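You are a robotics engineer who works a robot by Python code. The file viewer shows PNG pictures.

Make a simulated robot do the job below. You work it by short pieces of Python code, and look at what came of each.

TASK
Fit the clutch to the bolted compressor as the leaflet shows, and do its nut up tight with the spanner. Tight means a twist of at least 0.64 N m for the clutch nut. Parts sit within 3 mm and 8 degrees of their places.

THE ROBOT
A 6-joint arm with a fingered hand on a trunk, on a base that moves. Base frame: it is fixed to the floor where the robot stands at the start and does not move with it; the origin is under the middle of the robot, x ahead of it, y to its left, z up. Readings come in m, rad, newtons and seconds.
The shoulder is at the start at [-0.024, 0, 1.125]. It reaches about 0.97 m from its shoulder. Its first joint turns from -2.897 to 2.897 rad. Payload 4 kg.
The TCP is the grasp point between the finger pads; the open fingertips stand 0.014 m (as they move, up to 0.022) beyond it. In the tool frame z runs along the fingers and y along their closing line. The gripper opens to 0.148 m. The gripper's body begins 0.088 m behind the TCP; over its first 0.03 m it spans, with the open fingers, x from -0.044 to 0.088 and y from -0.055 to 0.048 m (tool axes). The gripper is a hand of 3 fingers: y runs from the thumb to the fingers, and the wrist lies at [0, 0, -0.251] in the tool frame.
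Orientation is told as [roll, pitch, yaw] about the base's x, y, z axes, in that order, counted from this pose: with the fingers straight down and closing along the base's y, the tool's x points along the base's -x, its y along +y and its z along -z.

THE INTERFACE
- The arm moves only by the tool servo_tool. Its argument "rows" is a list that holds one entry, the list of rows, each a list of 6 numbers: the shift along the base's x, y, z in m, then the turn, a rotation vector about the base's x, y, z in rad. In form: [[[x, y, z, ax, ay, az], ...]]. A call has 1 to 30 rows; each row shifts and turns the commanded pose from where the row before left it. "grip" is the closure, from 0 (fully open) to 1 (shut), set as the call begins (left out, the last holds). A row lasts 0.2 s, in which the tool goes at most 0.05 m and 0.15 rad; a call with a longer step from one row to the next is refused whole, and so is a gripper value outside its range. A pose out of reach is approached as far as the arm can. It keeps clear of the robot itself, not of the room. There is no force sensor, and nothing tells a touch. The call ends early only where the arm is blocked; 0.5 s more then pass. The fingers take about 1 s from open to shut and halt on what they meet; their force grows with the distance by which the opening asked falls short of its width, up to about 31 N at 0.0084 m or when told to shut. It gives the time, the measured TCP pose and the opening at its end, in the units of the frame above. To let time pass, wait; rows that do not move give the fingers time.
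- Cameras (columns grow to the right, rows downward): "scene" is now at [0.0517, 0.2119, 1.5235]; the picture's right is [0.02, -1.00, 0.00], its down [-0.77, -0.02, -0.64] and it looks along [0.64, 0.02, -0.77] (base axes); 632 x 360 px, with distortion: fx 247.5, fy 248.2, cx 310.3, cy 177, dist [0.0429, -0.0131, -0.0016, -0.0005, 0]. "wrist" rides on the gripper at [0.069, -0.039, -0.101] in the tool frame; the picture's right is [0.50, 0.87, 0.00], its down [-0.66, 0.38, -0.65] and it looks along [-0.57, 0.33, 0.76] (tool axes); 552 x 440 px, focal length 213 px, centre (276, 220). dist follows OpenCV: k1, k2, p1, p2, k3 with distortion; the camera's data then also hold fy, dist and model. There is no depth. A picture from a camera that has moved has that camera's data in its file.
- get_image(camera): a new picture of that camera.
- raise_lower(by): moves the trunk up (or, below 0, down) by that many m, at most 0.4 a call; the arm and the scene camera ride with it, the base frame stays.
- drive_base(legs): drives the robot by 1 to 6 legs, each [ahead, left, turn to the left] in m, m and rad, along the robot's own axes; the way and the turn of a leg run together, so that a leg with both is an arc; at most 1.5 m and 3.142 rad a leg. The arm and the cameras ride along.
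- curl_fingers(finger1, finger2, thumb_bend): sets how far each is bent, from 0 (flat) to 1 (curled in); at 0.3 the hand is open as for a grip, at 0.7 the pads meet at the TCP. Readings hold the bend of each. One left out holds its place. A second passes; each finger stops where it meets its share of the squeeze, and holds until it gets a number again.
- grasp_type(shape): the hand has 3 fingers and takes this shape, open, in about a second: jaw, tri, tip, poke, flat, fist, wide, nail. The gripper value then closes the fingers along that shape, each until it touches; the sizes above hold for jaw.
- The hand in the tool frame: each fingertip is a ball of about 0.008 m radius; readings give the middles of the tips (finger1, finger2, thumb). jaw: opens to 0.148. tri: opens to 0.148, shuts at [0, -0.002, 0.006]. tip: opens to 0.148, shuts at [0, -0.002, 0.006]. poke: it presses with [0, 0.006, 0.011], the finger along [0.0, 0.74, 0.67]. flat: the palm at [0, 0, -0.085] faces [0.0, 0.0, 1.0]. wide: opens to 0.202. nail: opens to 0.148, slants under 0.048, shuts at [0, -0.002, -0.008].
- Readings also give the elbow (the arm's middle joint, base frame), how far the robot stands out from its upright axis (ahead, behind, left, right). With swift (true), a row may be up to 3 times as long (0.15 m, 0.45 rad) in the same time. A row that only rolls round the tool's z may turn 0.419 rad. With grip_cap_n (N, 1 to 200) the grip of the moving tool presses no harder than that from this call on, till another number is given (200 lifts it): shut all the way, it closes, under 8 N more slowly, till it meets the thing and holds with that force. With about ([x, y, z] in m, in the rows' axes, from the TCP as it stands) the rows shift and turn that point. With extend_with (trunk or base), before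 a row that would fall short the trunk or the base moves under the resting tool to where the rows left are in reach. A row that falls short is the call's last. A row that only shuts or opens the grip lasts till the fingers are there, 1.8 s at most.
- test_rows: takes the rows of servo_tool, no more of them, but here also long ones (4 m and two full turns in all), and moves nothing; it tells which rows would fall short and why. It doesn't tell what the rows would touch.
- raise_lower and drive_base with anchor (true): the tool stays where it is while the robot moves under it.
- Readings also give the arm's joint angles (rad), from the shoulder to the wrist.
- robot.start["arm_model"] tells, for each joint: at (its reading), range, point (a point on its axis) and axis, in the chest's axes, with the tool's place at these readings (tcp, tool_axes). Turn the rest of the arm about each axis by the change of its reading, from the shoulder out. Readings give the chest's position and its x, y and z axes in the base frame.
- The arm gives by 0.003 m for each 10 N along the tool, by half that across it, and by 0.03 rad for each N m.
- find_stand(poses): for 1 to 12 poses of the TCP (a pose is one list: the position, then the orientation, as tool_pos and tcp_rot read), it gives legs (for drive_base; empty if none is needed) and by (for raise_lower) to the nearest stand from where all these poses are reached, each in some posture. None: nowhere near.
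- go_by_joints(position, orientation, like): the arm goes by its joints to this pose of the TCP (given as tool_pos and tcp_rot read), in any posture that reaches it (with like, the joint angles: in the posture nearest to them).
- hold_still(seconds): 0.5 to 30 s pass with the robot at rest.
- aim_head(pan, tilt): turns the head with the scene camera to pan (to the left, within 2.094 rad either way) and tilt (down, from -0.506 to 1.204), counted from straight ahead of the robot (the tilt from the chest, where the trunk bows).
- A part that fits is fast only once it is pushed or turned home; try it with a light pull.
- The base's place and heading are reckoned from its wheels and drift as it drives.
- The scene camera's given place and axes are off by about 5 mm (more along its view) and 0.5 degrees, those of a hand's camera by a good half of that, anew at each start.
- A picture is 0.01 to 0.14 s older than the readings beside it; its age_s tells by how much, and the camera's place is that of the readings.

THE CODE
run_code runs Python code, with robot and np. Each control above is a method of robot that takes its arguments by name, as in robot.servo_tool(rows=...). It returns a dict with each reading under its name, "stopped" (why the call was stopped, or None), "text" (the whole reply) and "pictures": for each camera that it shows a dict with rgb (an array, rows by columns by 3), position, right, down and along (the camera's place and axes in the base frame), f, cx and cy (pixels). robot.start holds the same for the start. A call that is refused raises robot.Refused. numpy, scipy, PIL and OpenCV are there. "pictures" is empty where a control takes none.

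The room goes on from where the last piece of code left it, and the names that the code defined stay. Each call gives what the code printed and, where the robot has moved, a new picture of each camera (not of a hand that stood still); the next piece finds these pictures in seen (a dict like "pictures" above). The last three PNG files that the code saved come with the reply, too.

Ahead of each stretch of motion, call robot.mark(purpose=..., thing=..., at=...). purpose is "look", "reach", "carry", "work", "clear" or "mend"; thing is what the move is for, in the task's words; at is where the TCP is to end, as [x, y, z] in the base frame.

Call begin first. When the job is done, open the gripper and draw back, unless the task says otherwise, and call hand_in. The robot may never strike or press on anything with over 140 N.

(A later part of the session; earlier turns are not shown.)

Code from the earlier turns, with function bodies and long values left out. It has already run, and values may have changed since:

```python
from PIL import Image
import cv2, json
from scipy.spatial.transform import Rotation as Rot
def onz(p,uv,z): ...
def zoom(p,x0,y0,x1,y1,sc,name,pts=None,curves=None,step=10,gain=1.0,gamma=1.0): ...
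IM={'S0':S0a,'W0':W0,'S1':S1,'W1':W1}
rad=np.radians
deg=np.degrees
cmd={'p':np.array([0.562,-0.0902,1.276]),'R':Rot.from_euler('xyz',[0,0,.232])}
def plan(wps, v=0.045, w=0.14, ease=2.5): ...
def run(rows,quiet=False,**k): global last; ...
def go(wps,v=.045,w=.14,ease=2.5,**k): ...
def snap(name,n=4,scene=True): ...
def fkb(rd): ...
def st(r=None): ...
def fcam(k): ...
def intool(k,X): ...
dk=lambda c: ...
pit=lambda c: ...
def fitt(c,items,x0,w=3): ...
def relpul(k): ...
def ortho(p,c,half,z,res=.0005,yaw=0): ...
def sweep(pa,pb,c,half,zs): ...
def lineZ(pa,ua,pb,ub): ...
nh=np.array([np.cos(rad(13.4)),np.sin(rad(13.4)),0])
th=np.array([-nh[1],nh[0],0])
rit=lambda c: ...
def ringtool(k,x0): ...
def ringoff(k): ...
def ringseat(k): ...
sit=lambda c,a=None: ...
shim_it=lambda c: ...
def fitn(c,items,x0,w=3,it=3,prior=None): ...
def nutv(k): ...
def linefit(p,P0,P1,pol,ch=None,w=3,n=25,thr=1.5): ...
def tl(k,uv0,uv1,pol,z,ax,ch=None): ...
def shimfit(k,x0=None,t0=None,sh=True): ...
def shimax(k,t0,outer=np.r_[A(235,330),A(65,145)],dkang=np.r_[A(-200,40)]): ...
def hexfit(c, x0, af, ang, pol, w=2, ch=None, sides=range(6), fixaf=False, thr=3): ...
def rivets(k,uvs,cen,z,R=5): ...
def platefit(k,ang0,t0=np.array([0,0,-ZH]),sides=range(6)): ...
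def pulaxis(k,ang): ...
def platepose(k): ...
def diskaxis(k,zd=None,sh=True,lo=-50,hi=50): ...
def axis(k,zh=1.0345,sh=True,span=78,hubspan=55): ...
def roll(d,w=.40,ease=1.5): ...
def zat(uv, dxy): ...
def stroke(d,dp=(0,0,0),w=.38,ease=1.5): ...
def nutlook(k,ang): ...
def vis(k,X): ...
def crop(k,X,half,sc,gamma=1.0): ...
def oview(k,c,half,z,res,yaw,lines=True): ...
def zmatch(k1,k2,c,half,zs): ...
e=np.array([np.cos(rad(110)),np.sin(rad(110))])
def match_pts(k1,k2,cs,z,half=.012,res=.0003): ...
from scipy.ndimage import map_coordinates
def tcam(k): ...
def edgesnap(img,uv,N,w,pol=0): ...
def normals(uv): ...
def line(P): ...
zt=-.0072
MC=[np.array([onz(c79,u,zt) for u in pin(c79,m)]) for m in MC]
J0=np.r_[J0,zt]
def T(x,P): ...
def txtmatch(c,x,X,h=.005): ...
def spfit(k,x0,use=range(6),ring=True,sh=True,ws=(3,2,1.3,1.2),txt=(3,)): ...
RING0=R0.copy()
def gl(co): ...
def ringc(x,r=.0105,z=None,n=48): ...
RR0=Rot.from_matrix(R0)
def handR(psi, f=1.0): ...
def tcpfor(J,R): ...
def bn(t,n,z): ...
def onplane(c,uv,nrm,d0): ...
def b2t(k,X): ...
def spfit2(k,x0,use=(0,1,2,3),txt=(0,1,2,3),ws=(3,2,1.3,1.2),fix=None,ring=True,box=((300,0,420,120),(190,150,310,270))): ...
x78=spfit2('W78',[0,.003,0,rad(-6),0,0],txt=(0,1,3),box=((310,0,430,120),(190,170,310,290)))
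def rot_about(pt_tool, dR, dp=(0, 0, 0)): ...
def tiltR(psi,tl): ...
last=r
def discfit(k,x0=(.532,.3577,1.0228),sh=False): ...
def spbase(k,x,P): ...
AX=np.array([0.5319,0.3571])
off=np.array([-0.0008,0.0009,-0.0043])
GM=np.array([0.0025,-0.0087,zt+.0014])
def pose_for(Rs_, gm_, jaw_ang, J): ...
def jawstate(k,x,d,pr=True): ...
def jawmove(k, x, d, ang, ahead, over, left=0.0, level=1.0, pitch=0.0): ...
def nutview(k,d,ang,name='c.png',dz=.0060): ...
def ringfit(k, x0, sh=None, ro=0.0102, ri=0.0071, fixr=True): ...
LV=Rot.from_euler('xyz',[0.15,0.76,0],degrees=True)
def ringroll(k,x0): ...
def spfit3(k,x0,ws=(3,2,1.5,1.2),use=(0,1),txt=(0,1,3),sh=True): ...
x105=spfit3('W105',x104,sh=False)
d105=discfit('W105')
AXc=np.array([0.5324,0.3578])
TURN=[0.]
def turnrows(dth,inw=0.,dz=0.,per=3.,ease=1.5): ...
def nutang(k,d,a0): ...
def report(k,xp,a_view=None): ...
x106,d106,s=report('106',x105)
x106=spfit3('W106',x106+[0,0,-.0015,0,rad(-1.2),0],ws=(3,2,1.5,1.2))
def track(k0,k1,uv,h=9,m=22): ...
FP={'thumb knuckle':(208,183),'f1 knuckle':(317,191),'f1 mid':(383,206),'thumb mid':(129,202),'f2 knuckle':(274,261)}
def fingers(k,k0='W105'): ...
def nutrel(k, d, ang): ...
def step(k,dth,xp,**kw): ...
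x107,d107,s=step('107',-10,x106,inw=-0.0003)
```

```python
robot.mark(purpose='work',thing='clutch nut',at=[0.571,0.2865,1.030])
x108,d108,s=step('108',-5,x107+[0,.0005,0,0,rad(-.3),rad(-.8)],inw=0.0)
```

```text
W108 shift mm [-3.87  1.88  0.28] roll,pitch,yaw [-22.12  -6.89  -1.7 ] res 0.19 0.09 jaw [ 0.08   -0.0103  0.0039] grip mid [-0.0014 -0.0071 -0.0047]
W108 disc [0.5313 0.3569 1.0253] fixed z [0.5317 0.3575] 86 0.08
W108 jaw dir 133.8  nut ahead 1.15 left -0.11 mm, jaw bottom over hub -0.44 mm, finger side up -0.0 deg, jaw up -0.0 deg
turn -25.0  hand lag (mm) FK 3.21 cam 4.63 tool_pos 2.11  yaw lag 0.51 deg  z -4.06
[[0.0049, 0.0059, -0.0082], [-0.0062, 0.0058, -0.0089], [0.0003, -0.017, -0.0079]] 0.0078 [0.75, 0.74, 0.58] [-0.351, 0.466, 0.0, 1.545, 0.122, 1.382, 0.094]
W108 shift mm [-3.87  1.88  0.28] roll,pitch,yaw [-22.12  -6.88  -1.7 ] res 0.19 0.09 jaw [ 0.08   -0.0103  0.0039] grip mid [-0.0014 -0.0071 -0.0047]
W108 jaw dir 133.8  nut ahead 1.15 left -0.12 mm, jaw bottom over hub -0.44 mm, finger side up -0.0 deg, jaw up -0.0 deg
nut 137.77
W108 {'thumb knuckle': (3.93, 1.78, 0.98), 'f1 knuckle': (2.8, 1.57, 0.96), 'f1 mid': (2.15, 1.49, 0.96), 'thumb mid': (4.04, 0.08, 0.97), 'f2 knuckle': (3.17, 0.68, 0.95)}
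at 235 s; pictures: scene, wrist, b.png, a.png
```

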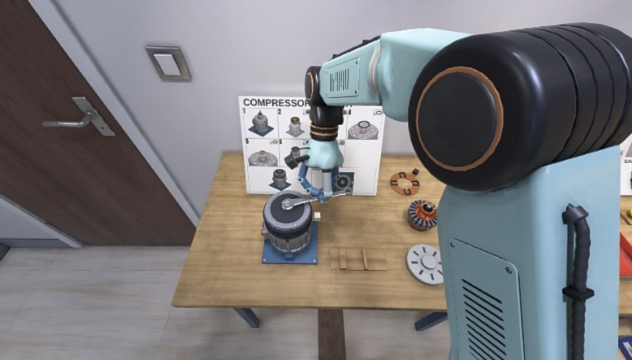

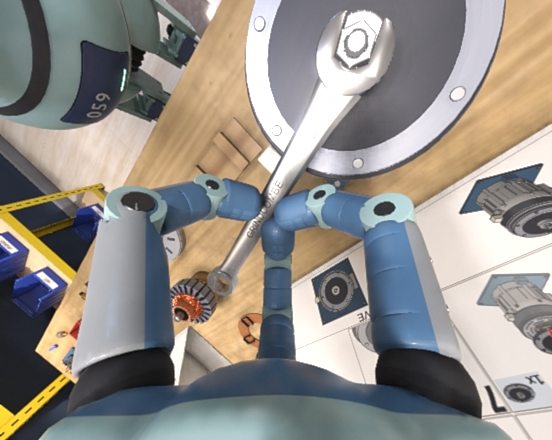

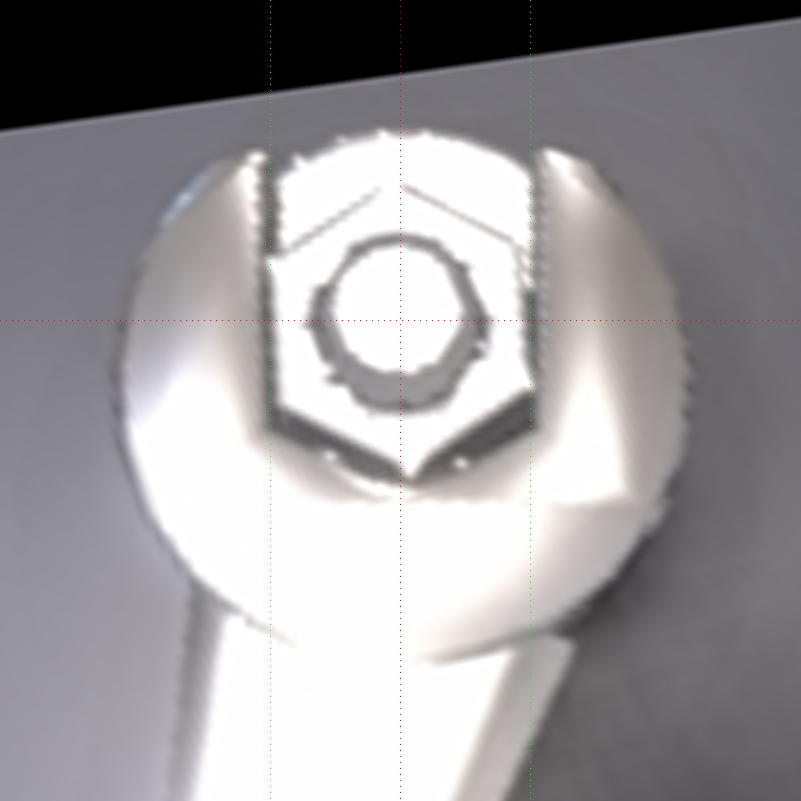

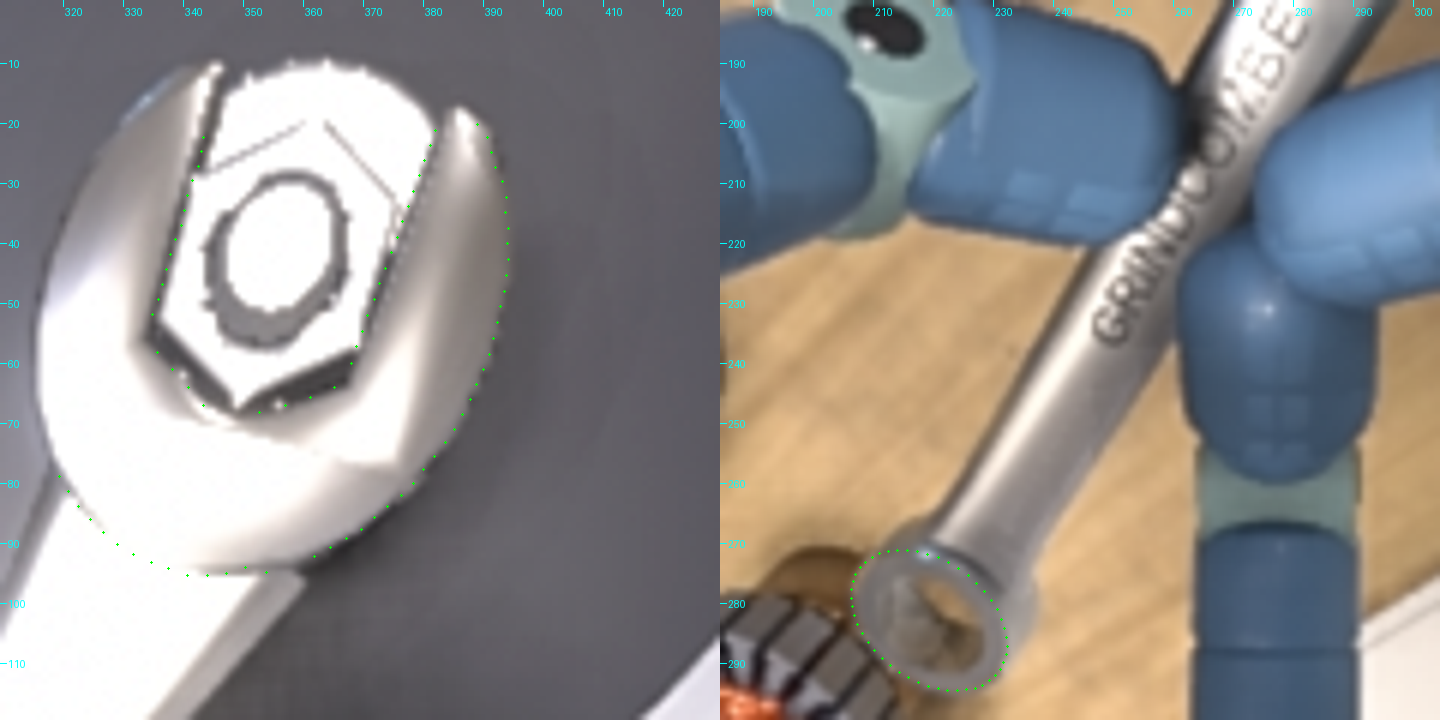

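```python
robot.mark(purpose='work',thing='spanner',at=[0.580,0.292,1.030])
x109,d109,s=step('109',8,x106+[0,-.0008,0,0,rad(.5),rad(1.2)],inw=0.0)
def rivets(k,d):
    c=fcam(k);a_=np.arange(0,360,.25);sc=[]
    g=c['rgbf'].astype(np.float32).mean(2) if 'rgbf' in c else IM[k]['rgbf'].mean(2)
    o_=ortho(c,d[:2],.062,d[2]+.0005,res=.0002,yaw=0);return np.clip(o_,0,255).astype(np.uint8)
Image.fromarray(np.hstack([rivets('W105',d105),rivets('W109',d109)])).save('c.png')
```

```text
W109 shift mm [-3.97 -0.37  0.64] roll,pitch,yaw [-26.25  -5.23   1.98] res 0.14 0.11 jaw [ 0.0803 -0.0072  0.002 ] grip mid [-0.0014 -0.0092 -0.0043]
W109 disc [0.5312 0.3577 1.0264] fixed z [0.5317 0.3586] 88 0.1
W109 jaw dir 137.3  nut ahead 1.05 left -0.22 mm, jaw bottom over hub 0.13 mm, finger side up 3.3 deg, jaw up 0.3 deg
turn -17.0  hand lag (mm) FK -0.88 cam 0.15 tool_pos -0.38  yaw lag 0.10 deg  z -3.34
[[0.0037, 0.0034, -0.0083], [-0.0065, 0.0042, -0.0096], [0.0007, -0.0189, -0.0079]] 0.0075 [0.75, 0.75, 0.58] [-0.374, 0.506, 0.0, 1.482, 0.08, 1.429, 0.003]
W109 shift mm [-3.97 -0.38  0.63] roll,pitch,yaw [-26.26  -5.22   1.98] res 0.13 0.11 jaw [ 0.0803 -0.0073  0.002 ] grip mid [-0.0014 -0.0092 -0.0043]
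W109 jaw dir 137.3  nut ahead 1.05 left -0.22 mm, jaw bottom over hub 0.15 mm, finger side up 3.3 deg, jaw up 0.3 deg
nut 137.67
W109 {'thumb knuckle': (0.79, 0.29, 0.97), 'f1 knuckle': (0.23, 1.11, 0.98), 'f1 mid': (-0.61, 0.96, 0.99), 'thumb mid': (1.16, -0.13, 0.96), 'f2 knuckle': (0.72, 0.18, 0.98)}
at 236 s; pictures: scene, wrist, b.png, a.png, c.png
```

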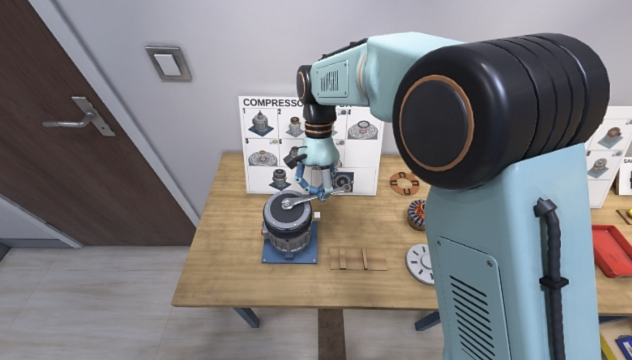

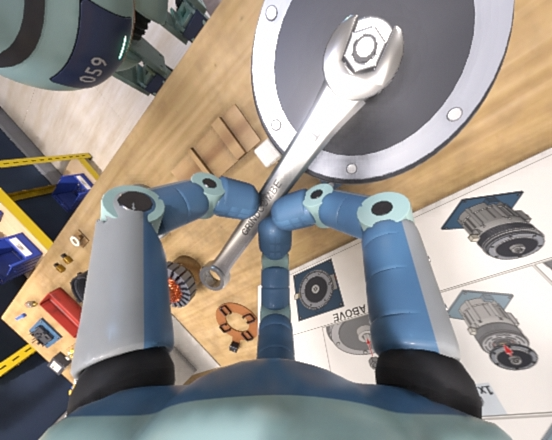

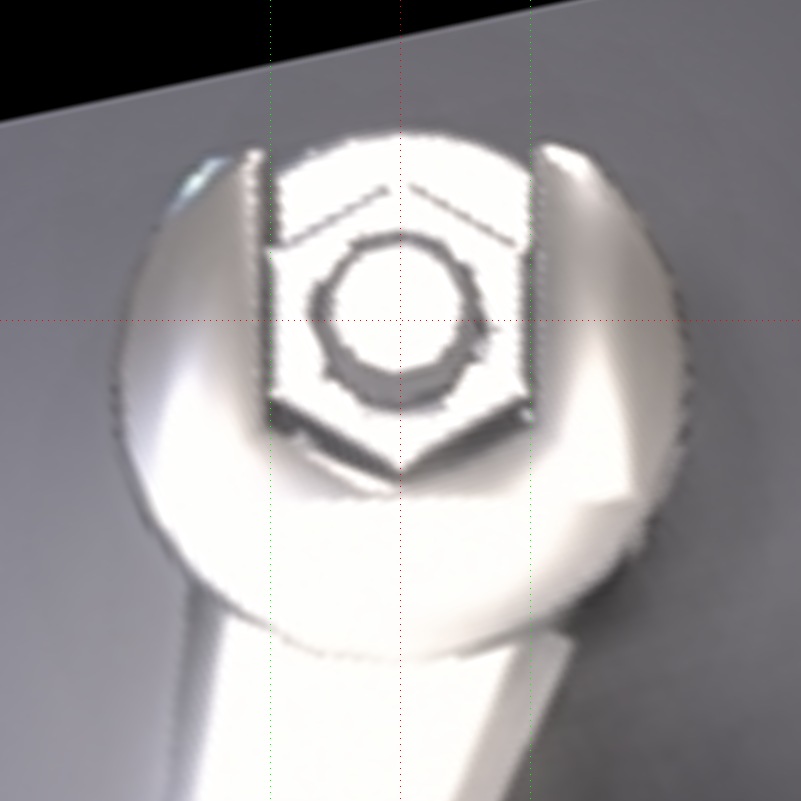

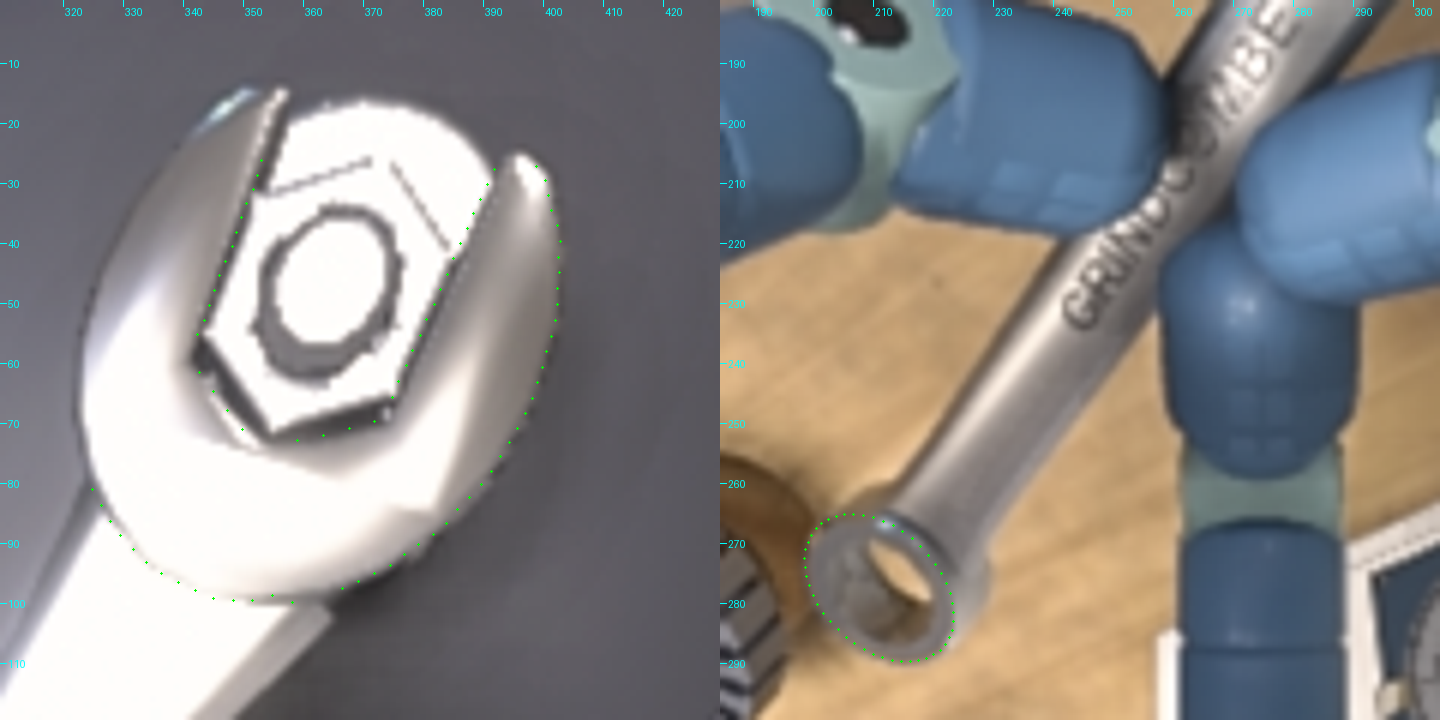

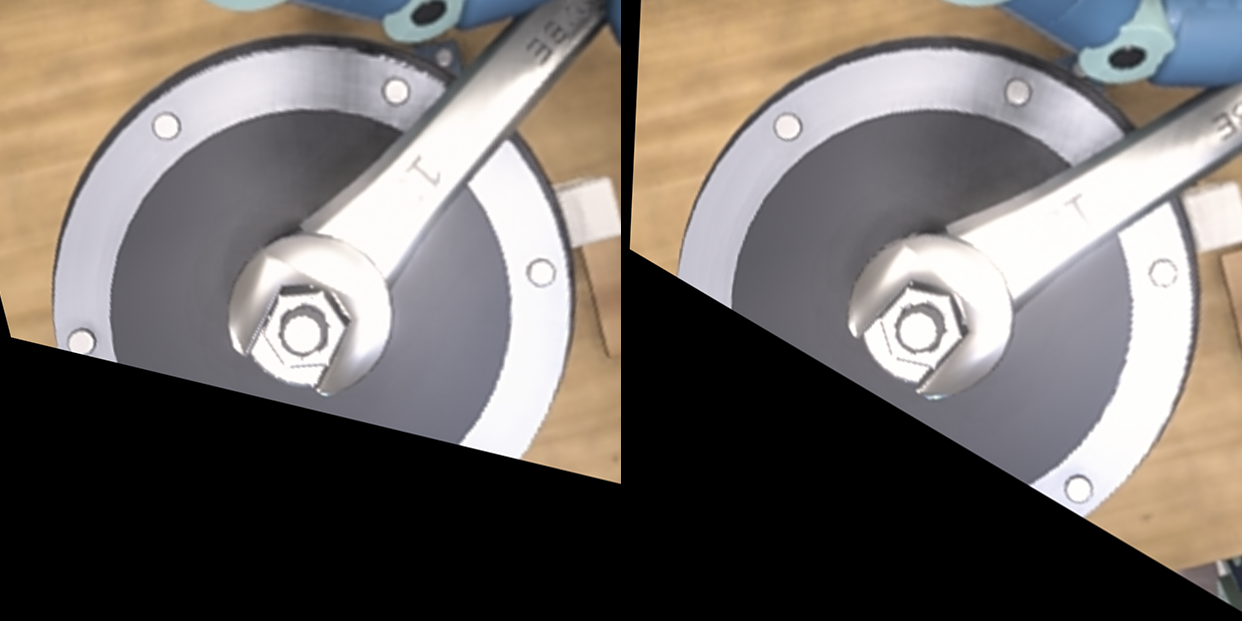

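```python
print('leaflet')
try:
    S=IM['S92'];cS=S
    for nm,b_,t_ in(('L',(247,193),(239.5,97)),('R',(377,195),(388,98))):
        B=onz(cS,np.array(b_,float),.8625);a0=np.array(cS['position']);dd=onz(cS,np.array(t_,float),.8625)-a0
        lam=((B-a0)@th)/(dd@th);Tp=a0+lam*dd;print(nm,(B@nh).round(3),(B@th).round(3),(Tp@nh).round(3),Tp[2].round(3))
except Exception as ex:print(ex)
u_=np.array([np.cos(rad(137.6)),np.sin(rad(137.6)),0])
pA,RA=jawmove('W109',x109,d109,137.6,0.008,0.0003,level=1.0);pB,RB=jawmove('W109',x109,d109,137.6,0.0165,0.0015,level=1.0)
pC,RC_=jawmove('W109',x109,d109,137.0,0.026,0.010,level=1.0)
robot.mark(purpose='carry',thing='spanner',at=[float(v) for v in (pC+off).round(4)])
r=go([(pA,RA),(pB,RB),(pC,RC_)],v=.005,w=.04,ease=1.5);st()
snap('110',scene=False,n=8)
x110=spfit3('W110',x109,ws=(4,3,2,1.5,1.2));d110=discfit('W110');s=jawstate('W110',x110,d110);nutview('W110',d110,137.6,'b.png')
```

```text
leaflet
L 0.761 0.39 0.917 1.118
R 0.763 -0.038 0.917 1.122
t 238.0 pos [0.5964, 0.2755, 1.0408] rot [-0.452, 0.116, -1.021] w 0.0065 stopped None
  cmd [0.5994 0.2755 1.0443] yaw [-26.17   6.48 -58.69] err mm [-3.   0.  -3.5] mrad [ 5. -2.  3.]
  bend [0.75, 0.75, 0.58] tips [[0.0052, 0.0037, -0.0076], [-0.0075, 0.003, -0.0095], [0.0007, -0.0189, -0.0079]] 
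  q [-0.33, 0.543, 0.0, 1.398, 0.072, 1.527, -0.028] chest [0.1783, -0.0007, 1.1298]
  FK [0.5979 0.277  1.0409] [-25.88   6.78 -58.4 ] FK-cmd [-1.5  1.5 -3.3]
W110 shift mm [-3.61 -1.05  0.52] roll,pitch,yaw [-30.8   -6.17   2.32] res 0.18 0.11 jaw [ 0.0805 -0.0075  0.0035] grip mid [-0.0011 -0.0099 -0.0043]
W110 disc [0.5318 0.3573 1.0269] fixed z [0.5317 0.3584] 60 0.12
W110 jaw dir 137.2  nut ahead 23.88 left -0.29 mm, jaw bottom over hub 8.52 mm, finger side up 5.0 deg, jaw up -0.5 deg
at 238 s; pictures: scene, wrist, a.png, b.png
```

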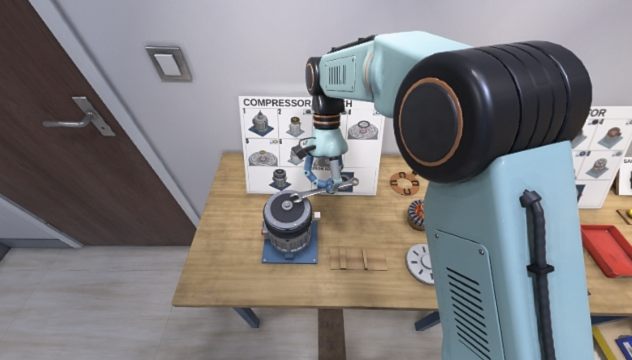

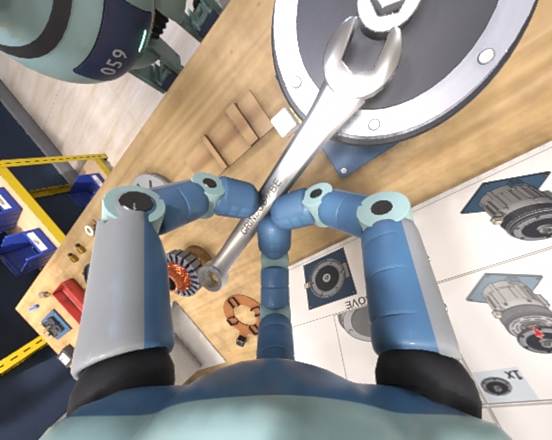

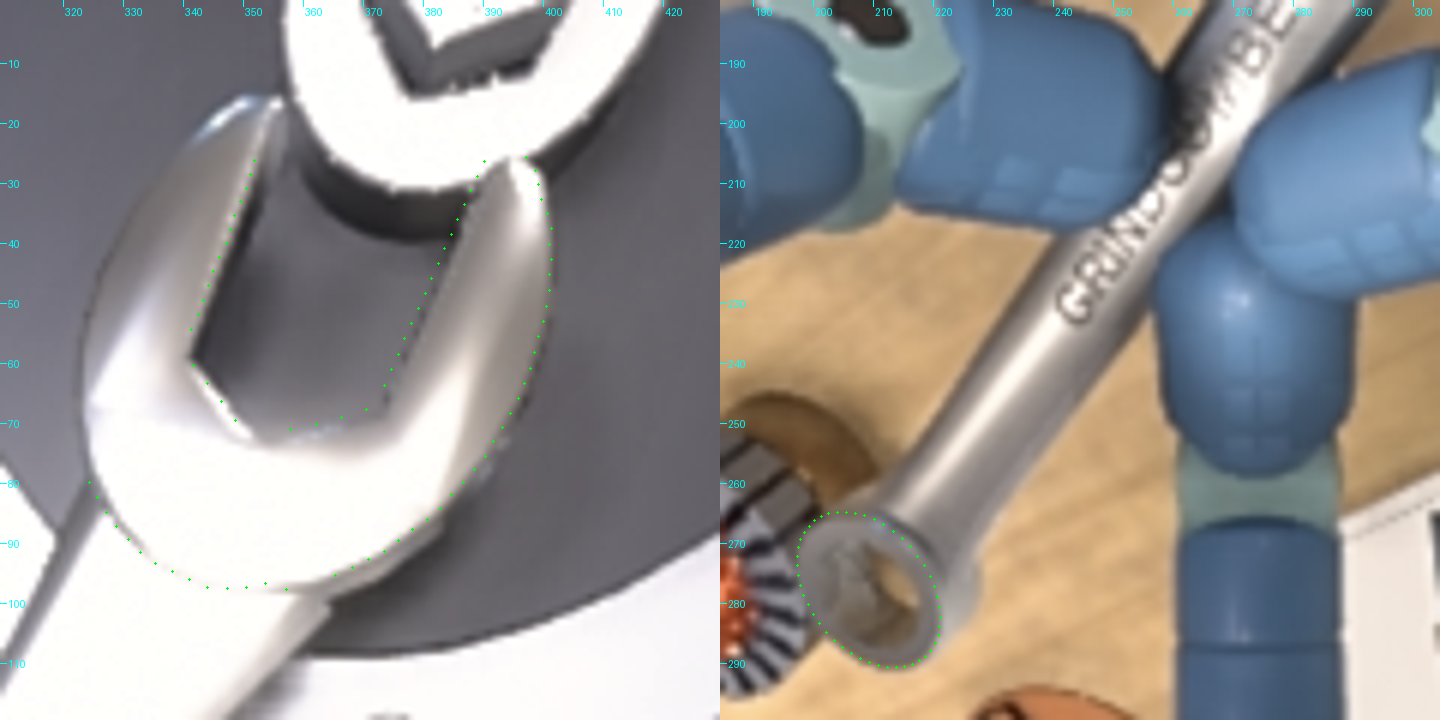

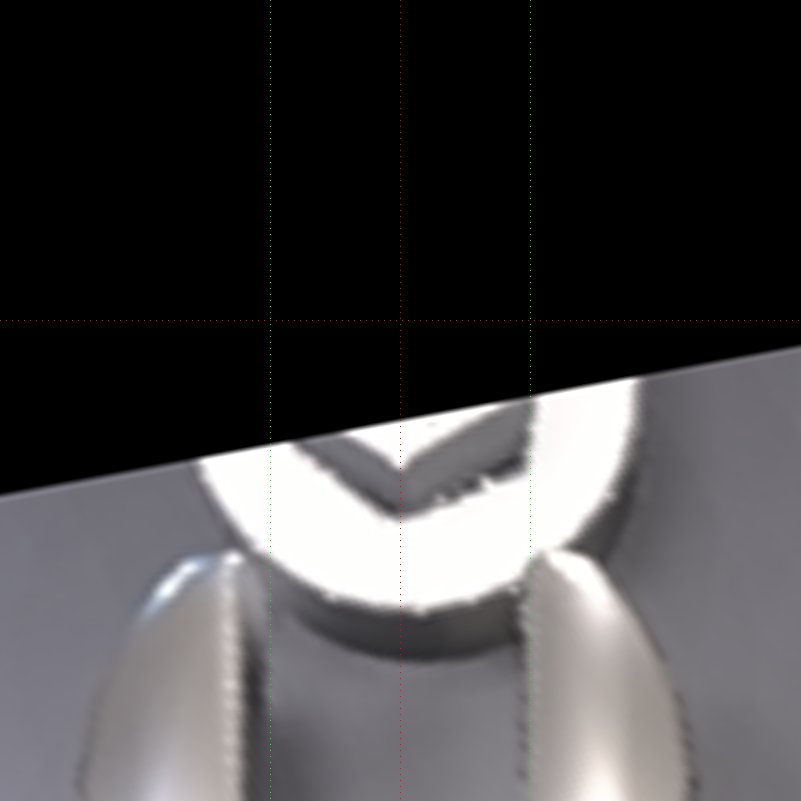

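```python
Jo=spbase('W78',x78,[J0])[0];print('original jaw centre',Jo)
off=np.array([-0.0008,0.0008,-0.0042])
Rs_=Rot.from_euler('xyz',x110[3:])*LV.inv();gm=T(x110,GM)[0]
p1,R1=pose_for(Rs_,gm,125.05,[Jo[0],Jo[1],0.8625+0.0085])
hx=np.r_[e,0];dR=Rot.from_rotvec(-hx*rad(13))   # lean back: finger side 13 deg up
G_=p1+(R1*RR0).apply(gm);p1=G_+dR.apply(p1-G_);R1=dR*R1
print(p1,R1.as_euler('xyz',degrees=True),'tips',(p1+(R1*RR0).apply(np.array(last['fingertips'])))[:,2])
OUT=T(x110,np.vstack([MC[0],[[.0925,-.0195,zt],[.083,-.0235,zt],[.075,-.02,zt]]])+[0,0,.005])
print('lowest jaw',(p1+(R1*RR0).apply(OUT))[:,2].min())
pb=p1-off;R0c=cmd['R'];sl=lambda f:Rot.from_rotvec((R1*R0c.inv()).as_rotvec()*f)*R0c
wps=[((0.613,0.245,1.048),sl(.15)),((0.636,0.180,1.02),sl(.5)),((0.644,0.148,0.95),sl(.85)),(pb+[0,0,0.02],sl(1)),(pb,R1)]
rows=plan(wps,v=.024,w=.08,ease=3.5);print(len(rows))
p_=cmd['p'].copy();R_c=cmd['R']
for w_ in rows:
    p_=p_+w_[:3];R_c=Rot.from_rotvec(w_[3:])*R_c;Q=p_+off+(R_c*RR0).apply(OUT)
    print(round(np.linalg.norm(Q[:,:2]-AX,axis=1).min(),3),round(np.linalg.norm(Q[:,:2]-[.549,.287],axis=1).min(),3),round(Q[:,2].min(),3),end=' | ')
print(robot.test_rows(rows=[rows])['text'])
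```

```text
original jaw centre [0.6088 0.2206 0.8684]
[0.644  0.1484 0.8641] [-17.7999   7.3221 -69.5148] tips [0.8708 0.8712 0.8774]
lowest jaw 0.8652516517282145
15
0.021 0.035 1.044 | 0.031 0.026 1.046 | 0.048 0.016 1.046 | 0.069 0.015 1.042 | 0.089 0.025 1.034 | 0.107 0.042 1.023 | 0.122 0.056 1.007 | 0.134 0.067 0.988 | 0.142 0.074 0.967 | 0.145 0.077 0.945 | 0.146 0.078 0.923 | 0.146 0.078 0.9 | 0.146 0.078 0.882 | 0.146 0.078 0.871 | 0.146 0.078 0.865 | every row is in reach
fingertips at the last pose, as now bent (base frame): [[0.647, 0.154, 0.872], [0.651, 0.142, 0.871], [0.628, 0.14, 0.877]]
at 238 s; pictures: scene, wrist
```

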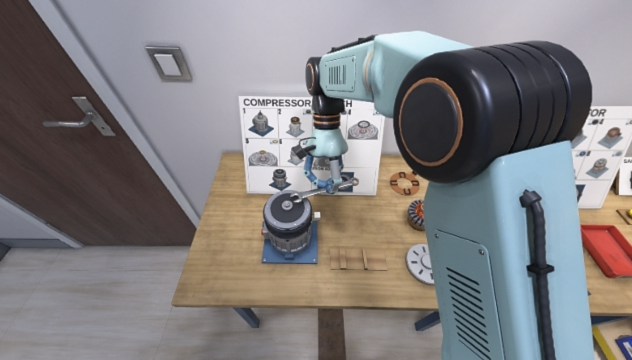

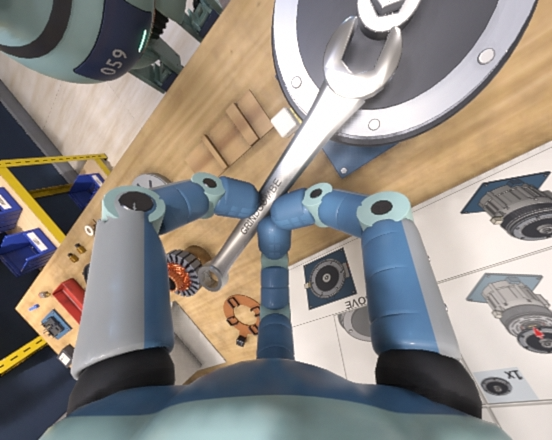

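```python
pb=pb-[0,0,0.001];wps[-1]=(pb,R1)
robot.mark(purpose='carry',thing='spanner',at=[float(v) for v in (pb+off).round(4)])
r=run(plan(wps,v=.024,w=.08,ease=3.5));st()
snap('111',scene=False,n=6)
x111=spfit3('W111',x110,ws=(4,3,2,1.5,1.2))
print(spbase('W111',x111,[J0,GM,RING0]),spbase('W78',x78,[J0,GM,RING0]))
```

```text
t 241.4 pos [0.642, 0.1461, 0.8635] rot [-0.309, 0.127, -1.203] w 0.0064 stopped None
  cmd [0.6448 0.1476 0.8673] yaw [-17.8    7.32 -69.51] err mm [-2.8 -1.5 -3.8] mrad [-0. -2. 10.]
  bend [0.75, 0.75, 0.58] tips [[0.0052, 0.0037, -0.0076], [-0.0075, 0.003, -0.0095], [0.0003, -0.0193, -0.0059]] 
  q [-0.031, 0.682, 0.0, 1.684, 0.103, 0.967, -0.192] chest [0.1783, -0.0007, 1.1298]
  FK [0.6428 0.147  0.8644] [-17.72   7.22 -69.1 ] FK-cmd [-2.1 -0.5 -3. ]
W111 shift mm [-3.66 -0.87  1.11] roll,pitch,yaw [-31.41  -7.06   2.98] res 0.13 0.1 jaw [ 0.0803 -0.0064  0.0054] grip mid [-0.0011 -0.0097 -0.0036]
[[0.607  0.2191 0.8713]
 [0.6359 0.1424 0.8706]
 [0.6585 0.0787 0.8744]] [[0.6088 0.2206 0.8684]
 [0.638  0.1441 0.8669]
 [0.6619 0.0809 0.8702]]
at 241 s; pictures: scene, wrist, a.png
```

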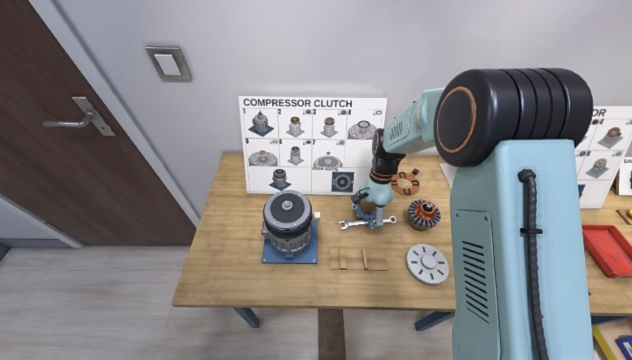

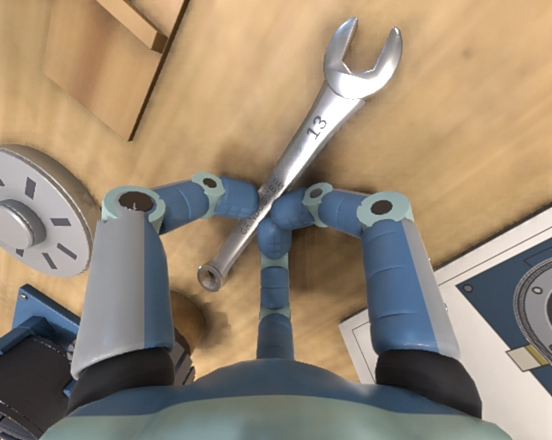

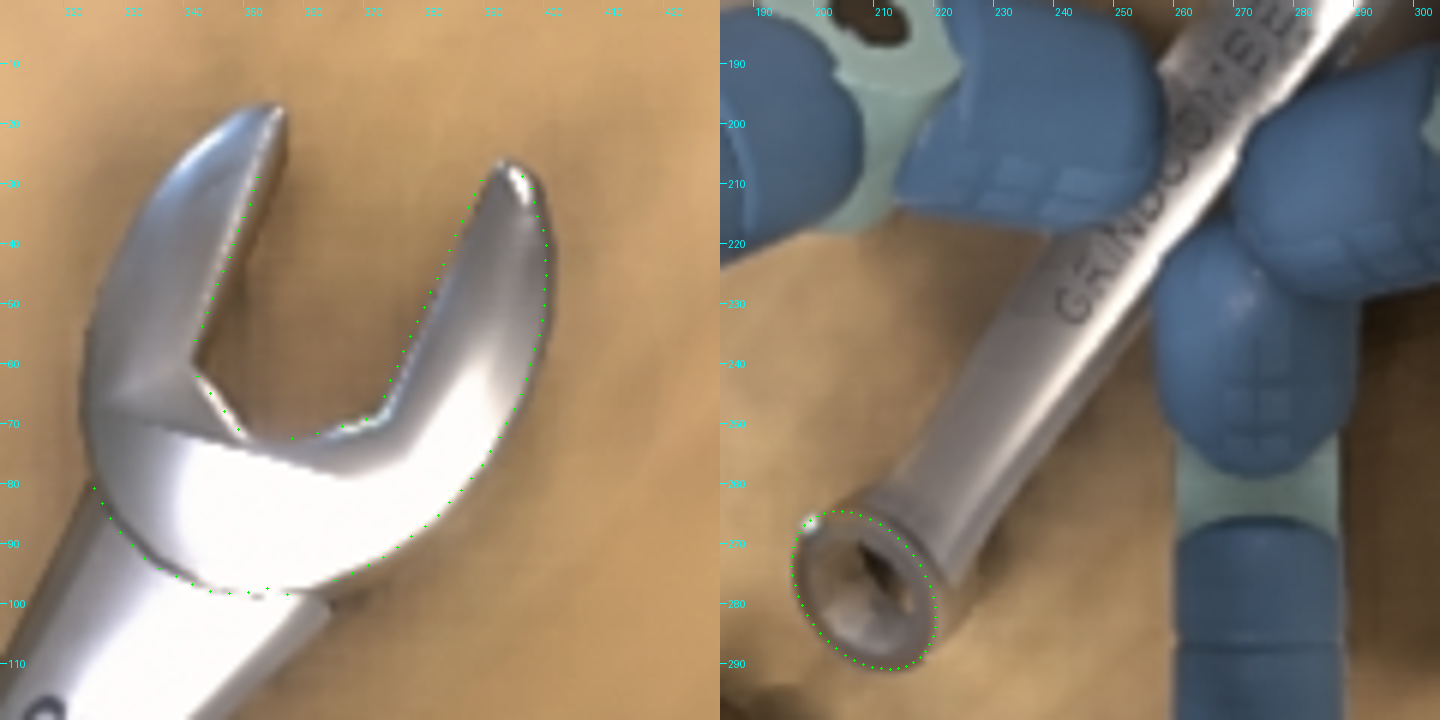

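```python
robot.mark(purpose='clear',thing='spanner',at=[0.56,0.09,1.08])
r=run([[0,0,0.0005,0,0,0],[0,0,0.0015,0,0,0]],grip=0.78,grip_cap_n=12,quiet=True);st();print(r['fingertips'])
snap('112',scene=False,n=2)
x112=spfit3('W112',[-.0035,0,.005,rad(-18),rad(-7),rad(2.5)],ws=(5,4,3,2,1.5,1.2))
print(spbase('W112',x112,[J0,GM,RING0]))
```

```text
FK [0.6423 0.1475 0.8666] [-17.68   7.09 -69.1 ] FK-cmd [-2.5 -0.  -2.7]
[[0.0217, 0.0133, -0.0082], [-0.0217, 0.0129, -0.0086], [0.0006, -0.0253, -0.0078]]
W112 shift mm [-3.94  1.16  6.46] roll,pitch,yaw [-18.48  -6.58   1.97] res 0.14 0.11 jaw [ 0.0802 -0.0055  0.0095] grip mid [-0.0014 -0.0076  0.0014]
[[0.6059 0.2198 0.8692]
 [0.6356 0.1434 0.8674]
 [0.6598 0.0803 0.8706]]
at 243 s; pictures: scene, wrist, a.png
```

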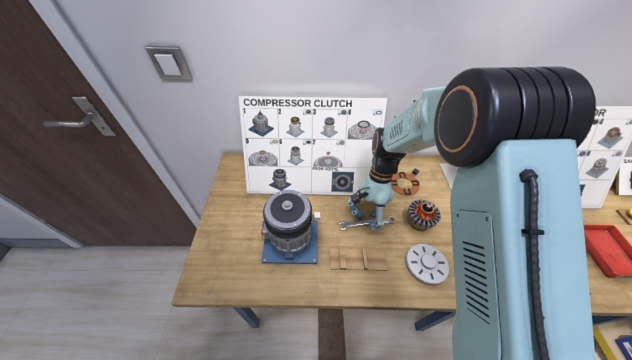

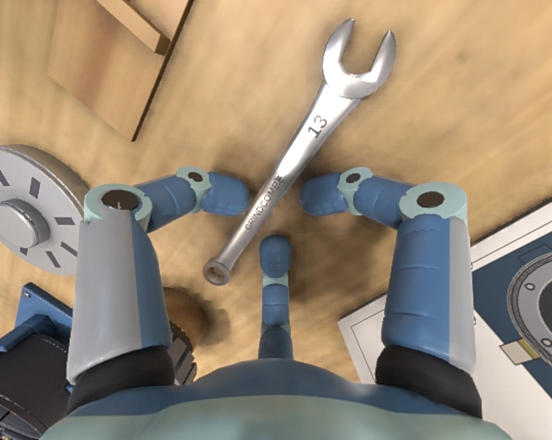

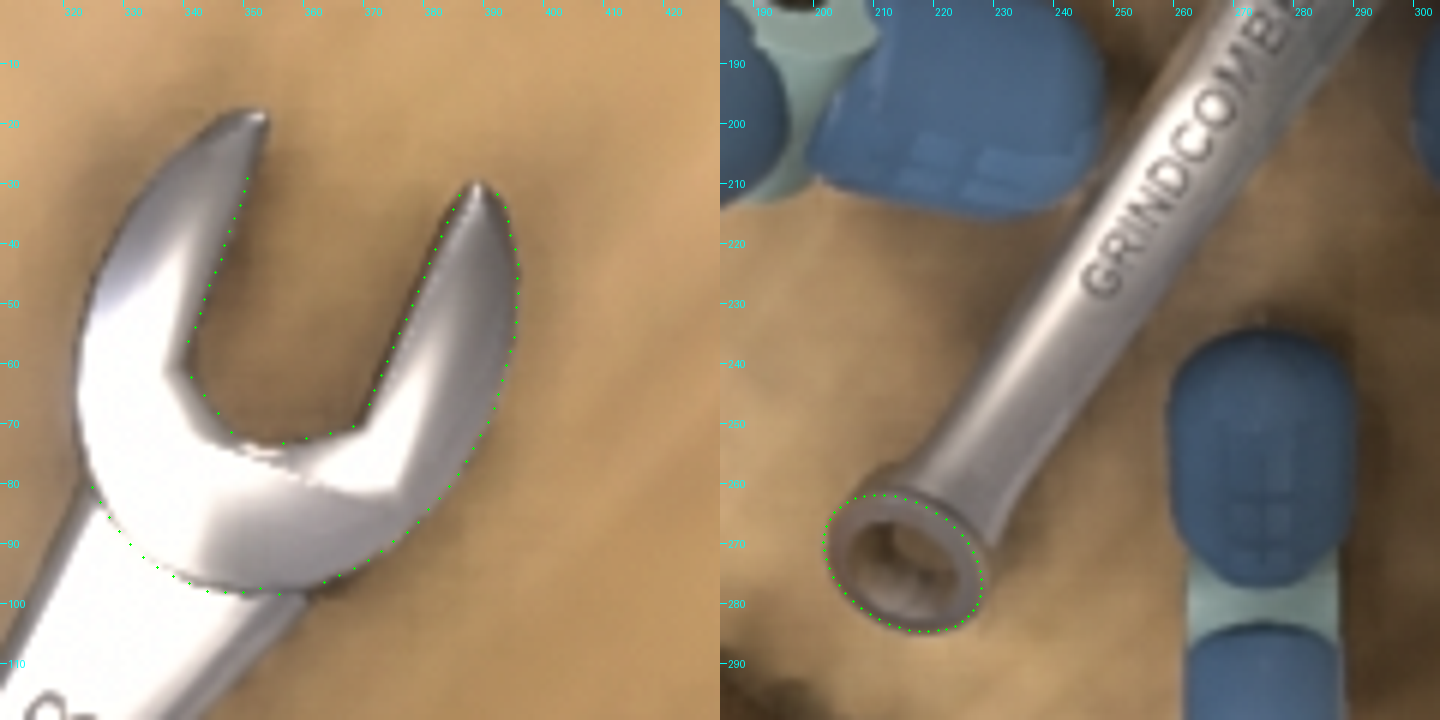

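```python
p0=cmd['p'].copy();R0c=cmd['R'];Rn=tiltR(-70,0);sl=lambda f:Rot.from_rotvec((Rn*R0c.inv()).as_rotvec()*f)*R0c
rows=plan([(p0+[0,0,0.03],sl(.1)),(p0+[-0.012,-0.008,0.10],sl(.5)),((0.56,0.09,1.085),Rn)],v=.04,w=.1,ease=2.5)
print(len(rows),robot.test_rows(rows=[rows])['text'])
r=run(rows[:2],quiet=True)
r=run(rows[2:],grip=0.0,grip_cap_n=200);st()
snap('113',scene=True,n=6)
zoom(IM['S113'],230,140,500,320,5,'a.png')
Image.fromarray(IM['W113']['rgb']).resize((1104,880),Image.BICUBIC).save('b.png')
```

```text
9 every row is in reach
fingertips at the last pose, as now bent (base frame): [[0.563, 0.114, 1.089], [0.578, 0.074, 1.09], [0.535, 0.081, 1.089]]
t 245.4 pos [0.5584, 0.0897, 1.0819] rot [-0.001, 0.002, -1.217] w 0.1469 stopped None
  cmd [0.56  0.09  1.085] yaw [  0.   0. -70.] err mm [-1.6 -0.3 -3.1] mrad [2. 2. 5.]
  bend [0.3, 0.3, 0.29] tips [[0.0709, 0.0416, 0.0063], [-0.0712, 0.0407, 0.0049], [-0.0003, -0.0819, 0.0063]] 
  q [0.003, -0.089, 0.0, 2.133, 0.005, 0.963, -0.131] chest [0.1783, -0.0007, 1.1298]
  FK [0.5581 0.0895 1.082 ] [  0.14   0.19 -69.45] FK-cmd [-1.9 -0.5 -3. ]
at 245 s; pictures: scene, wrist, a.png, b.png
```

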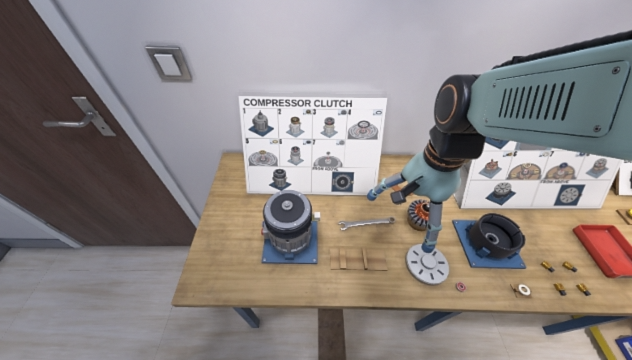

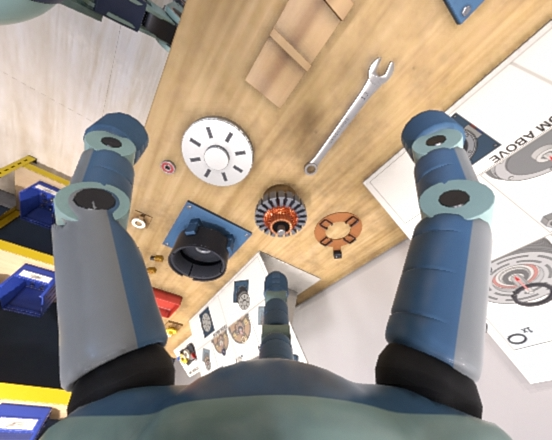

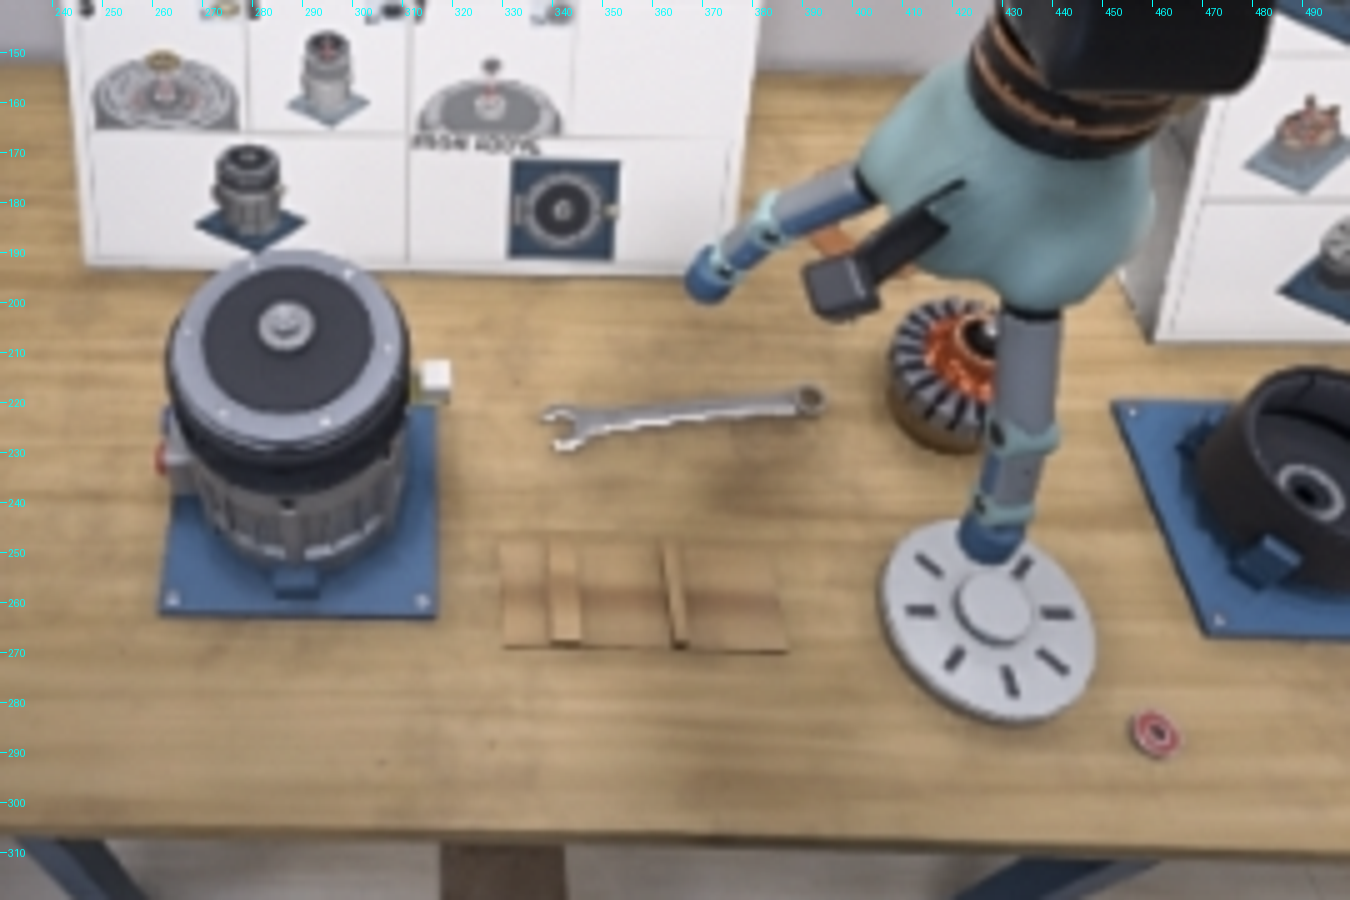

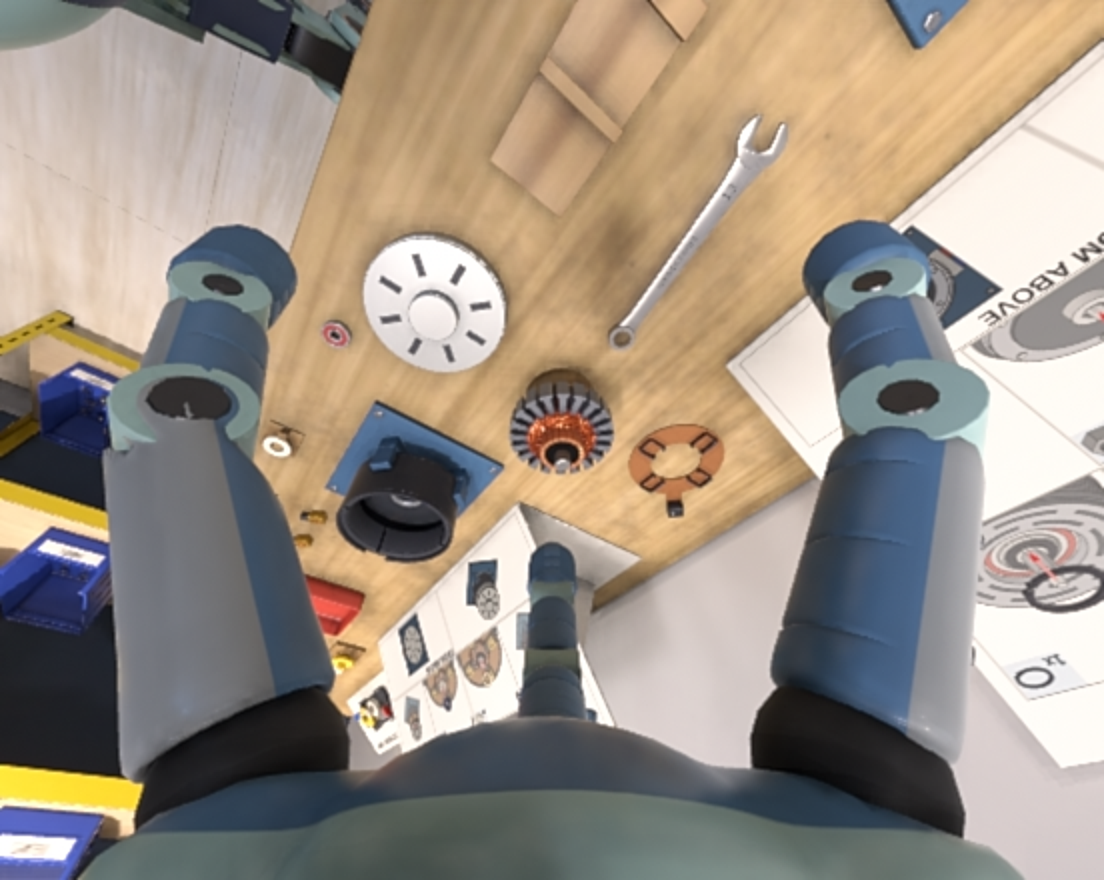

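Request:
hand_in()

```text
Handed in.
```

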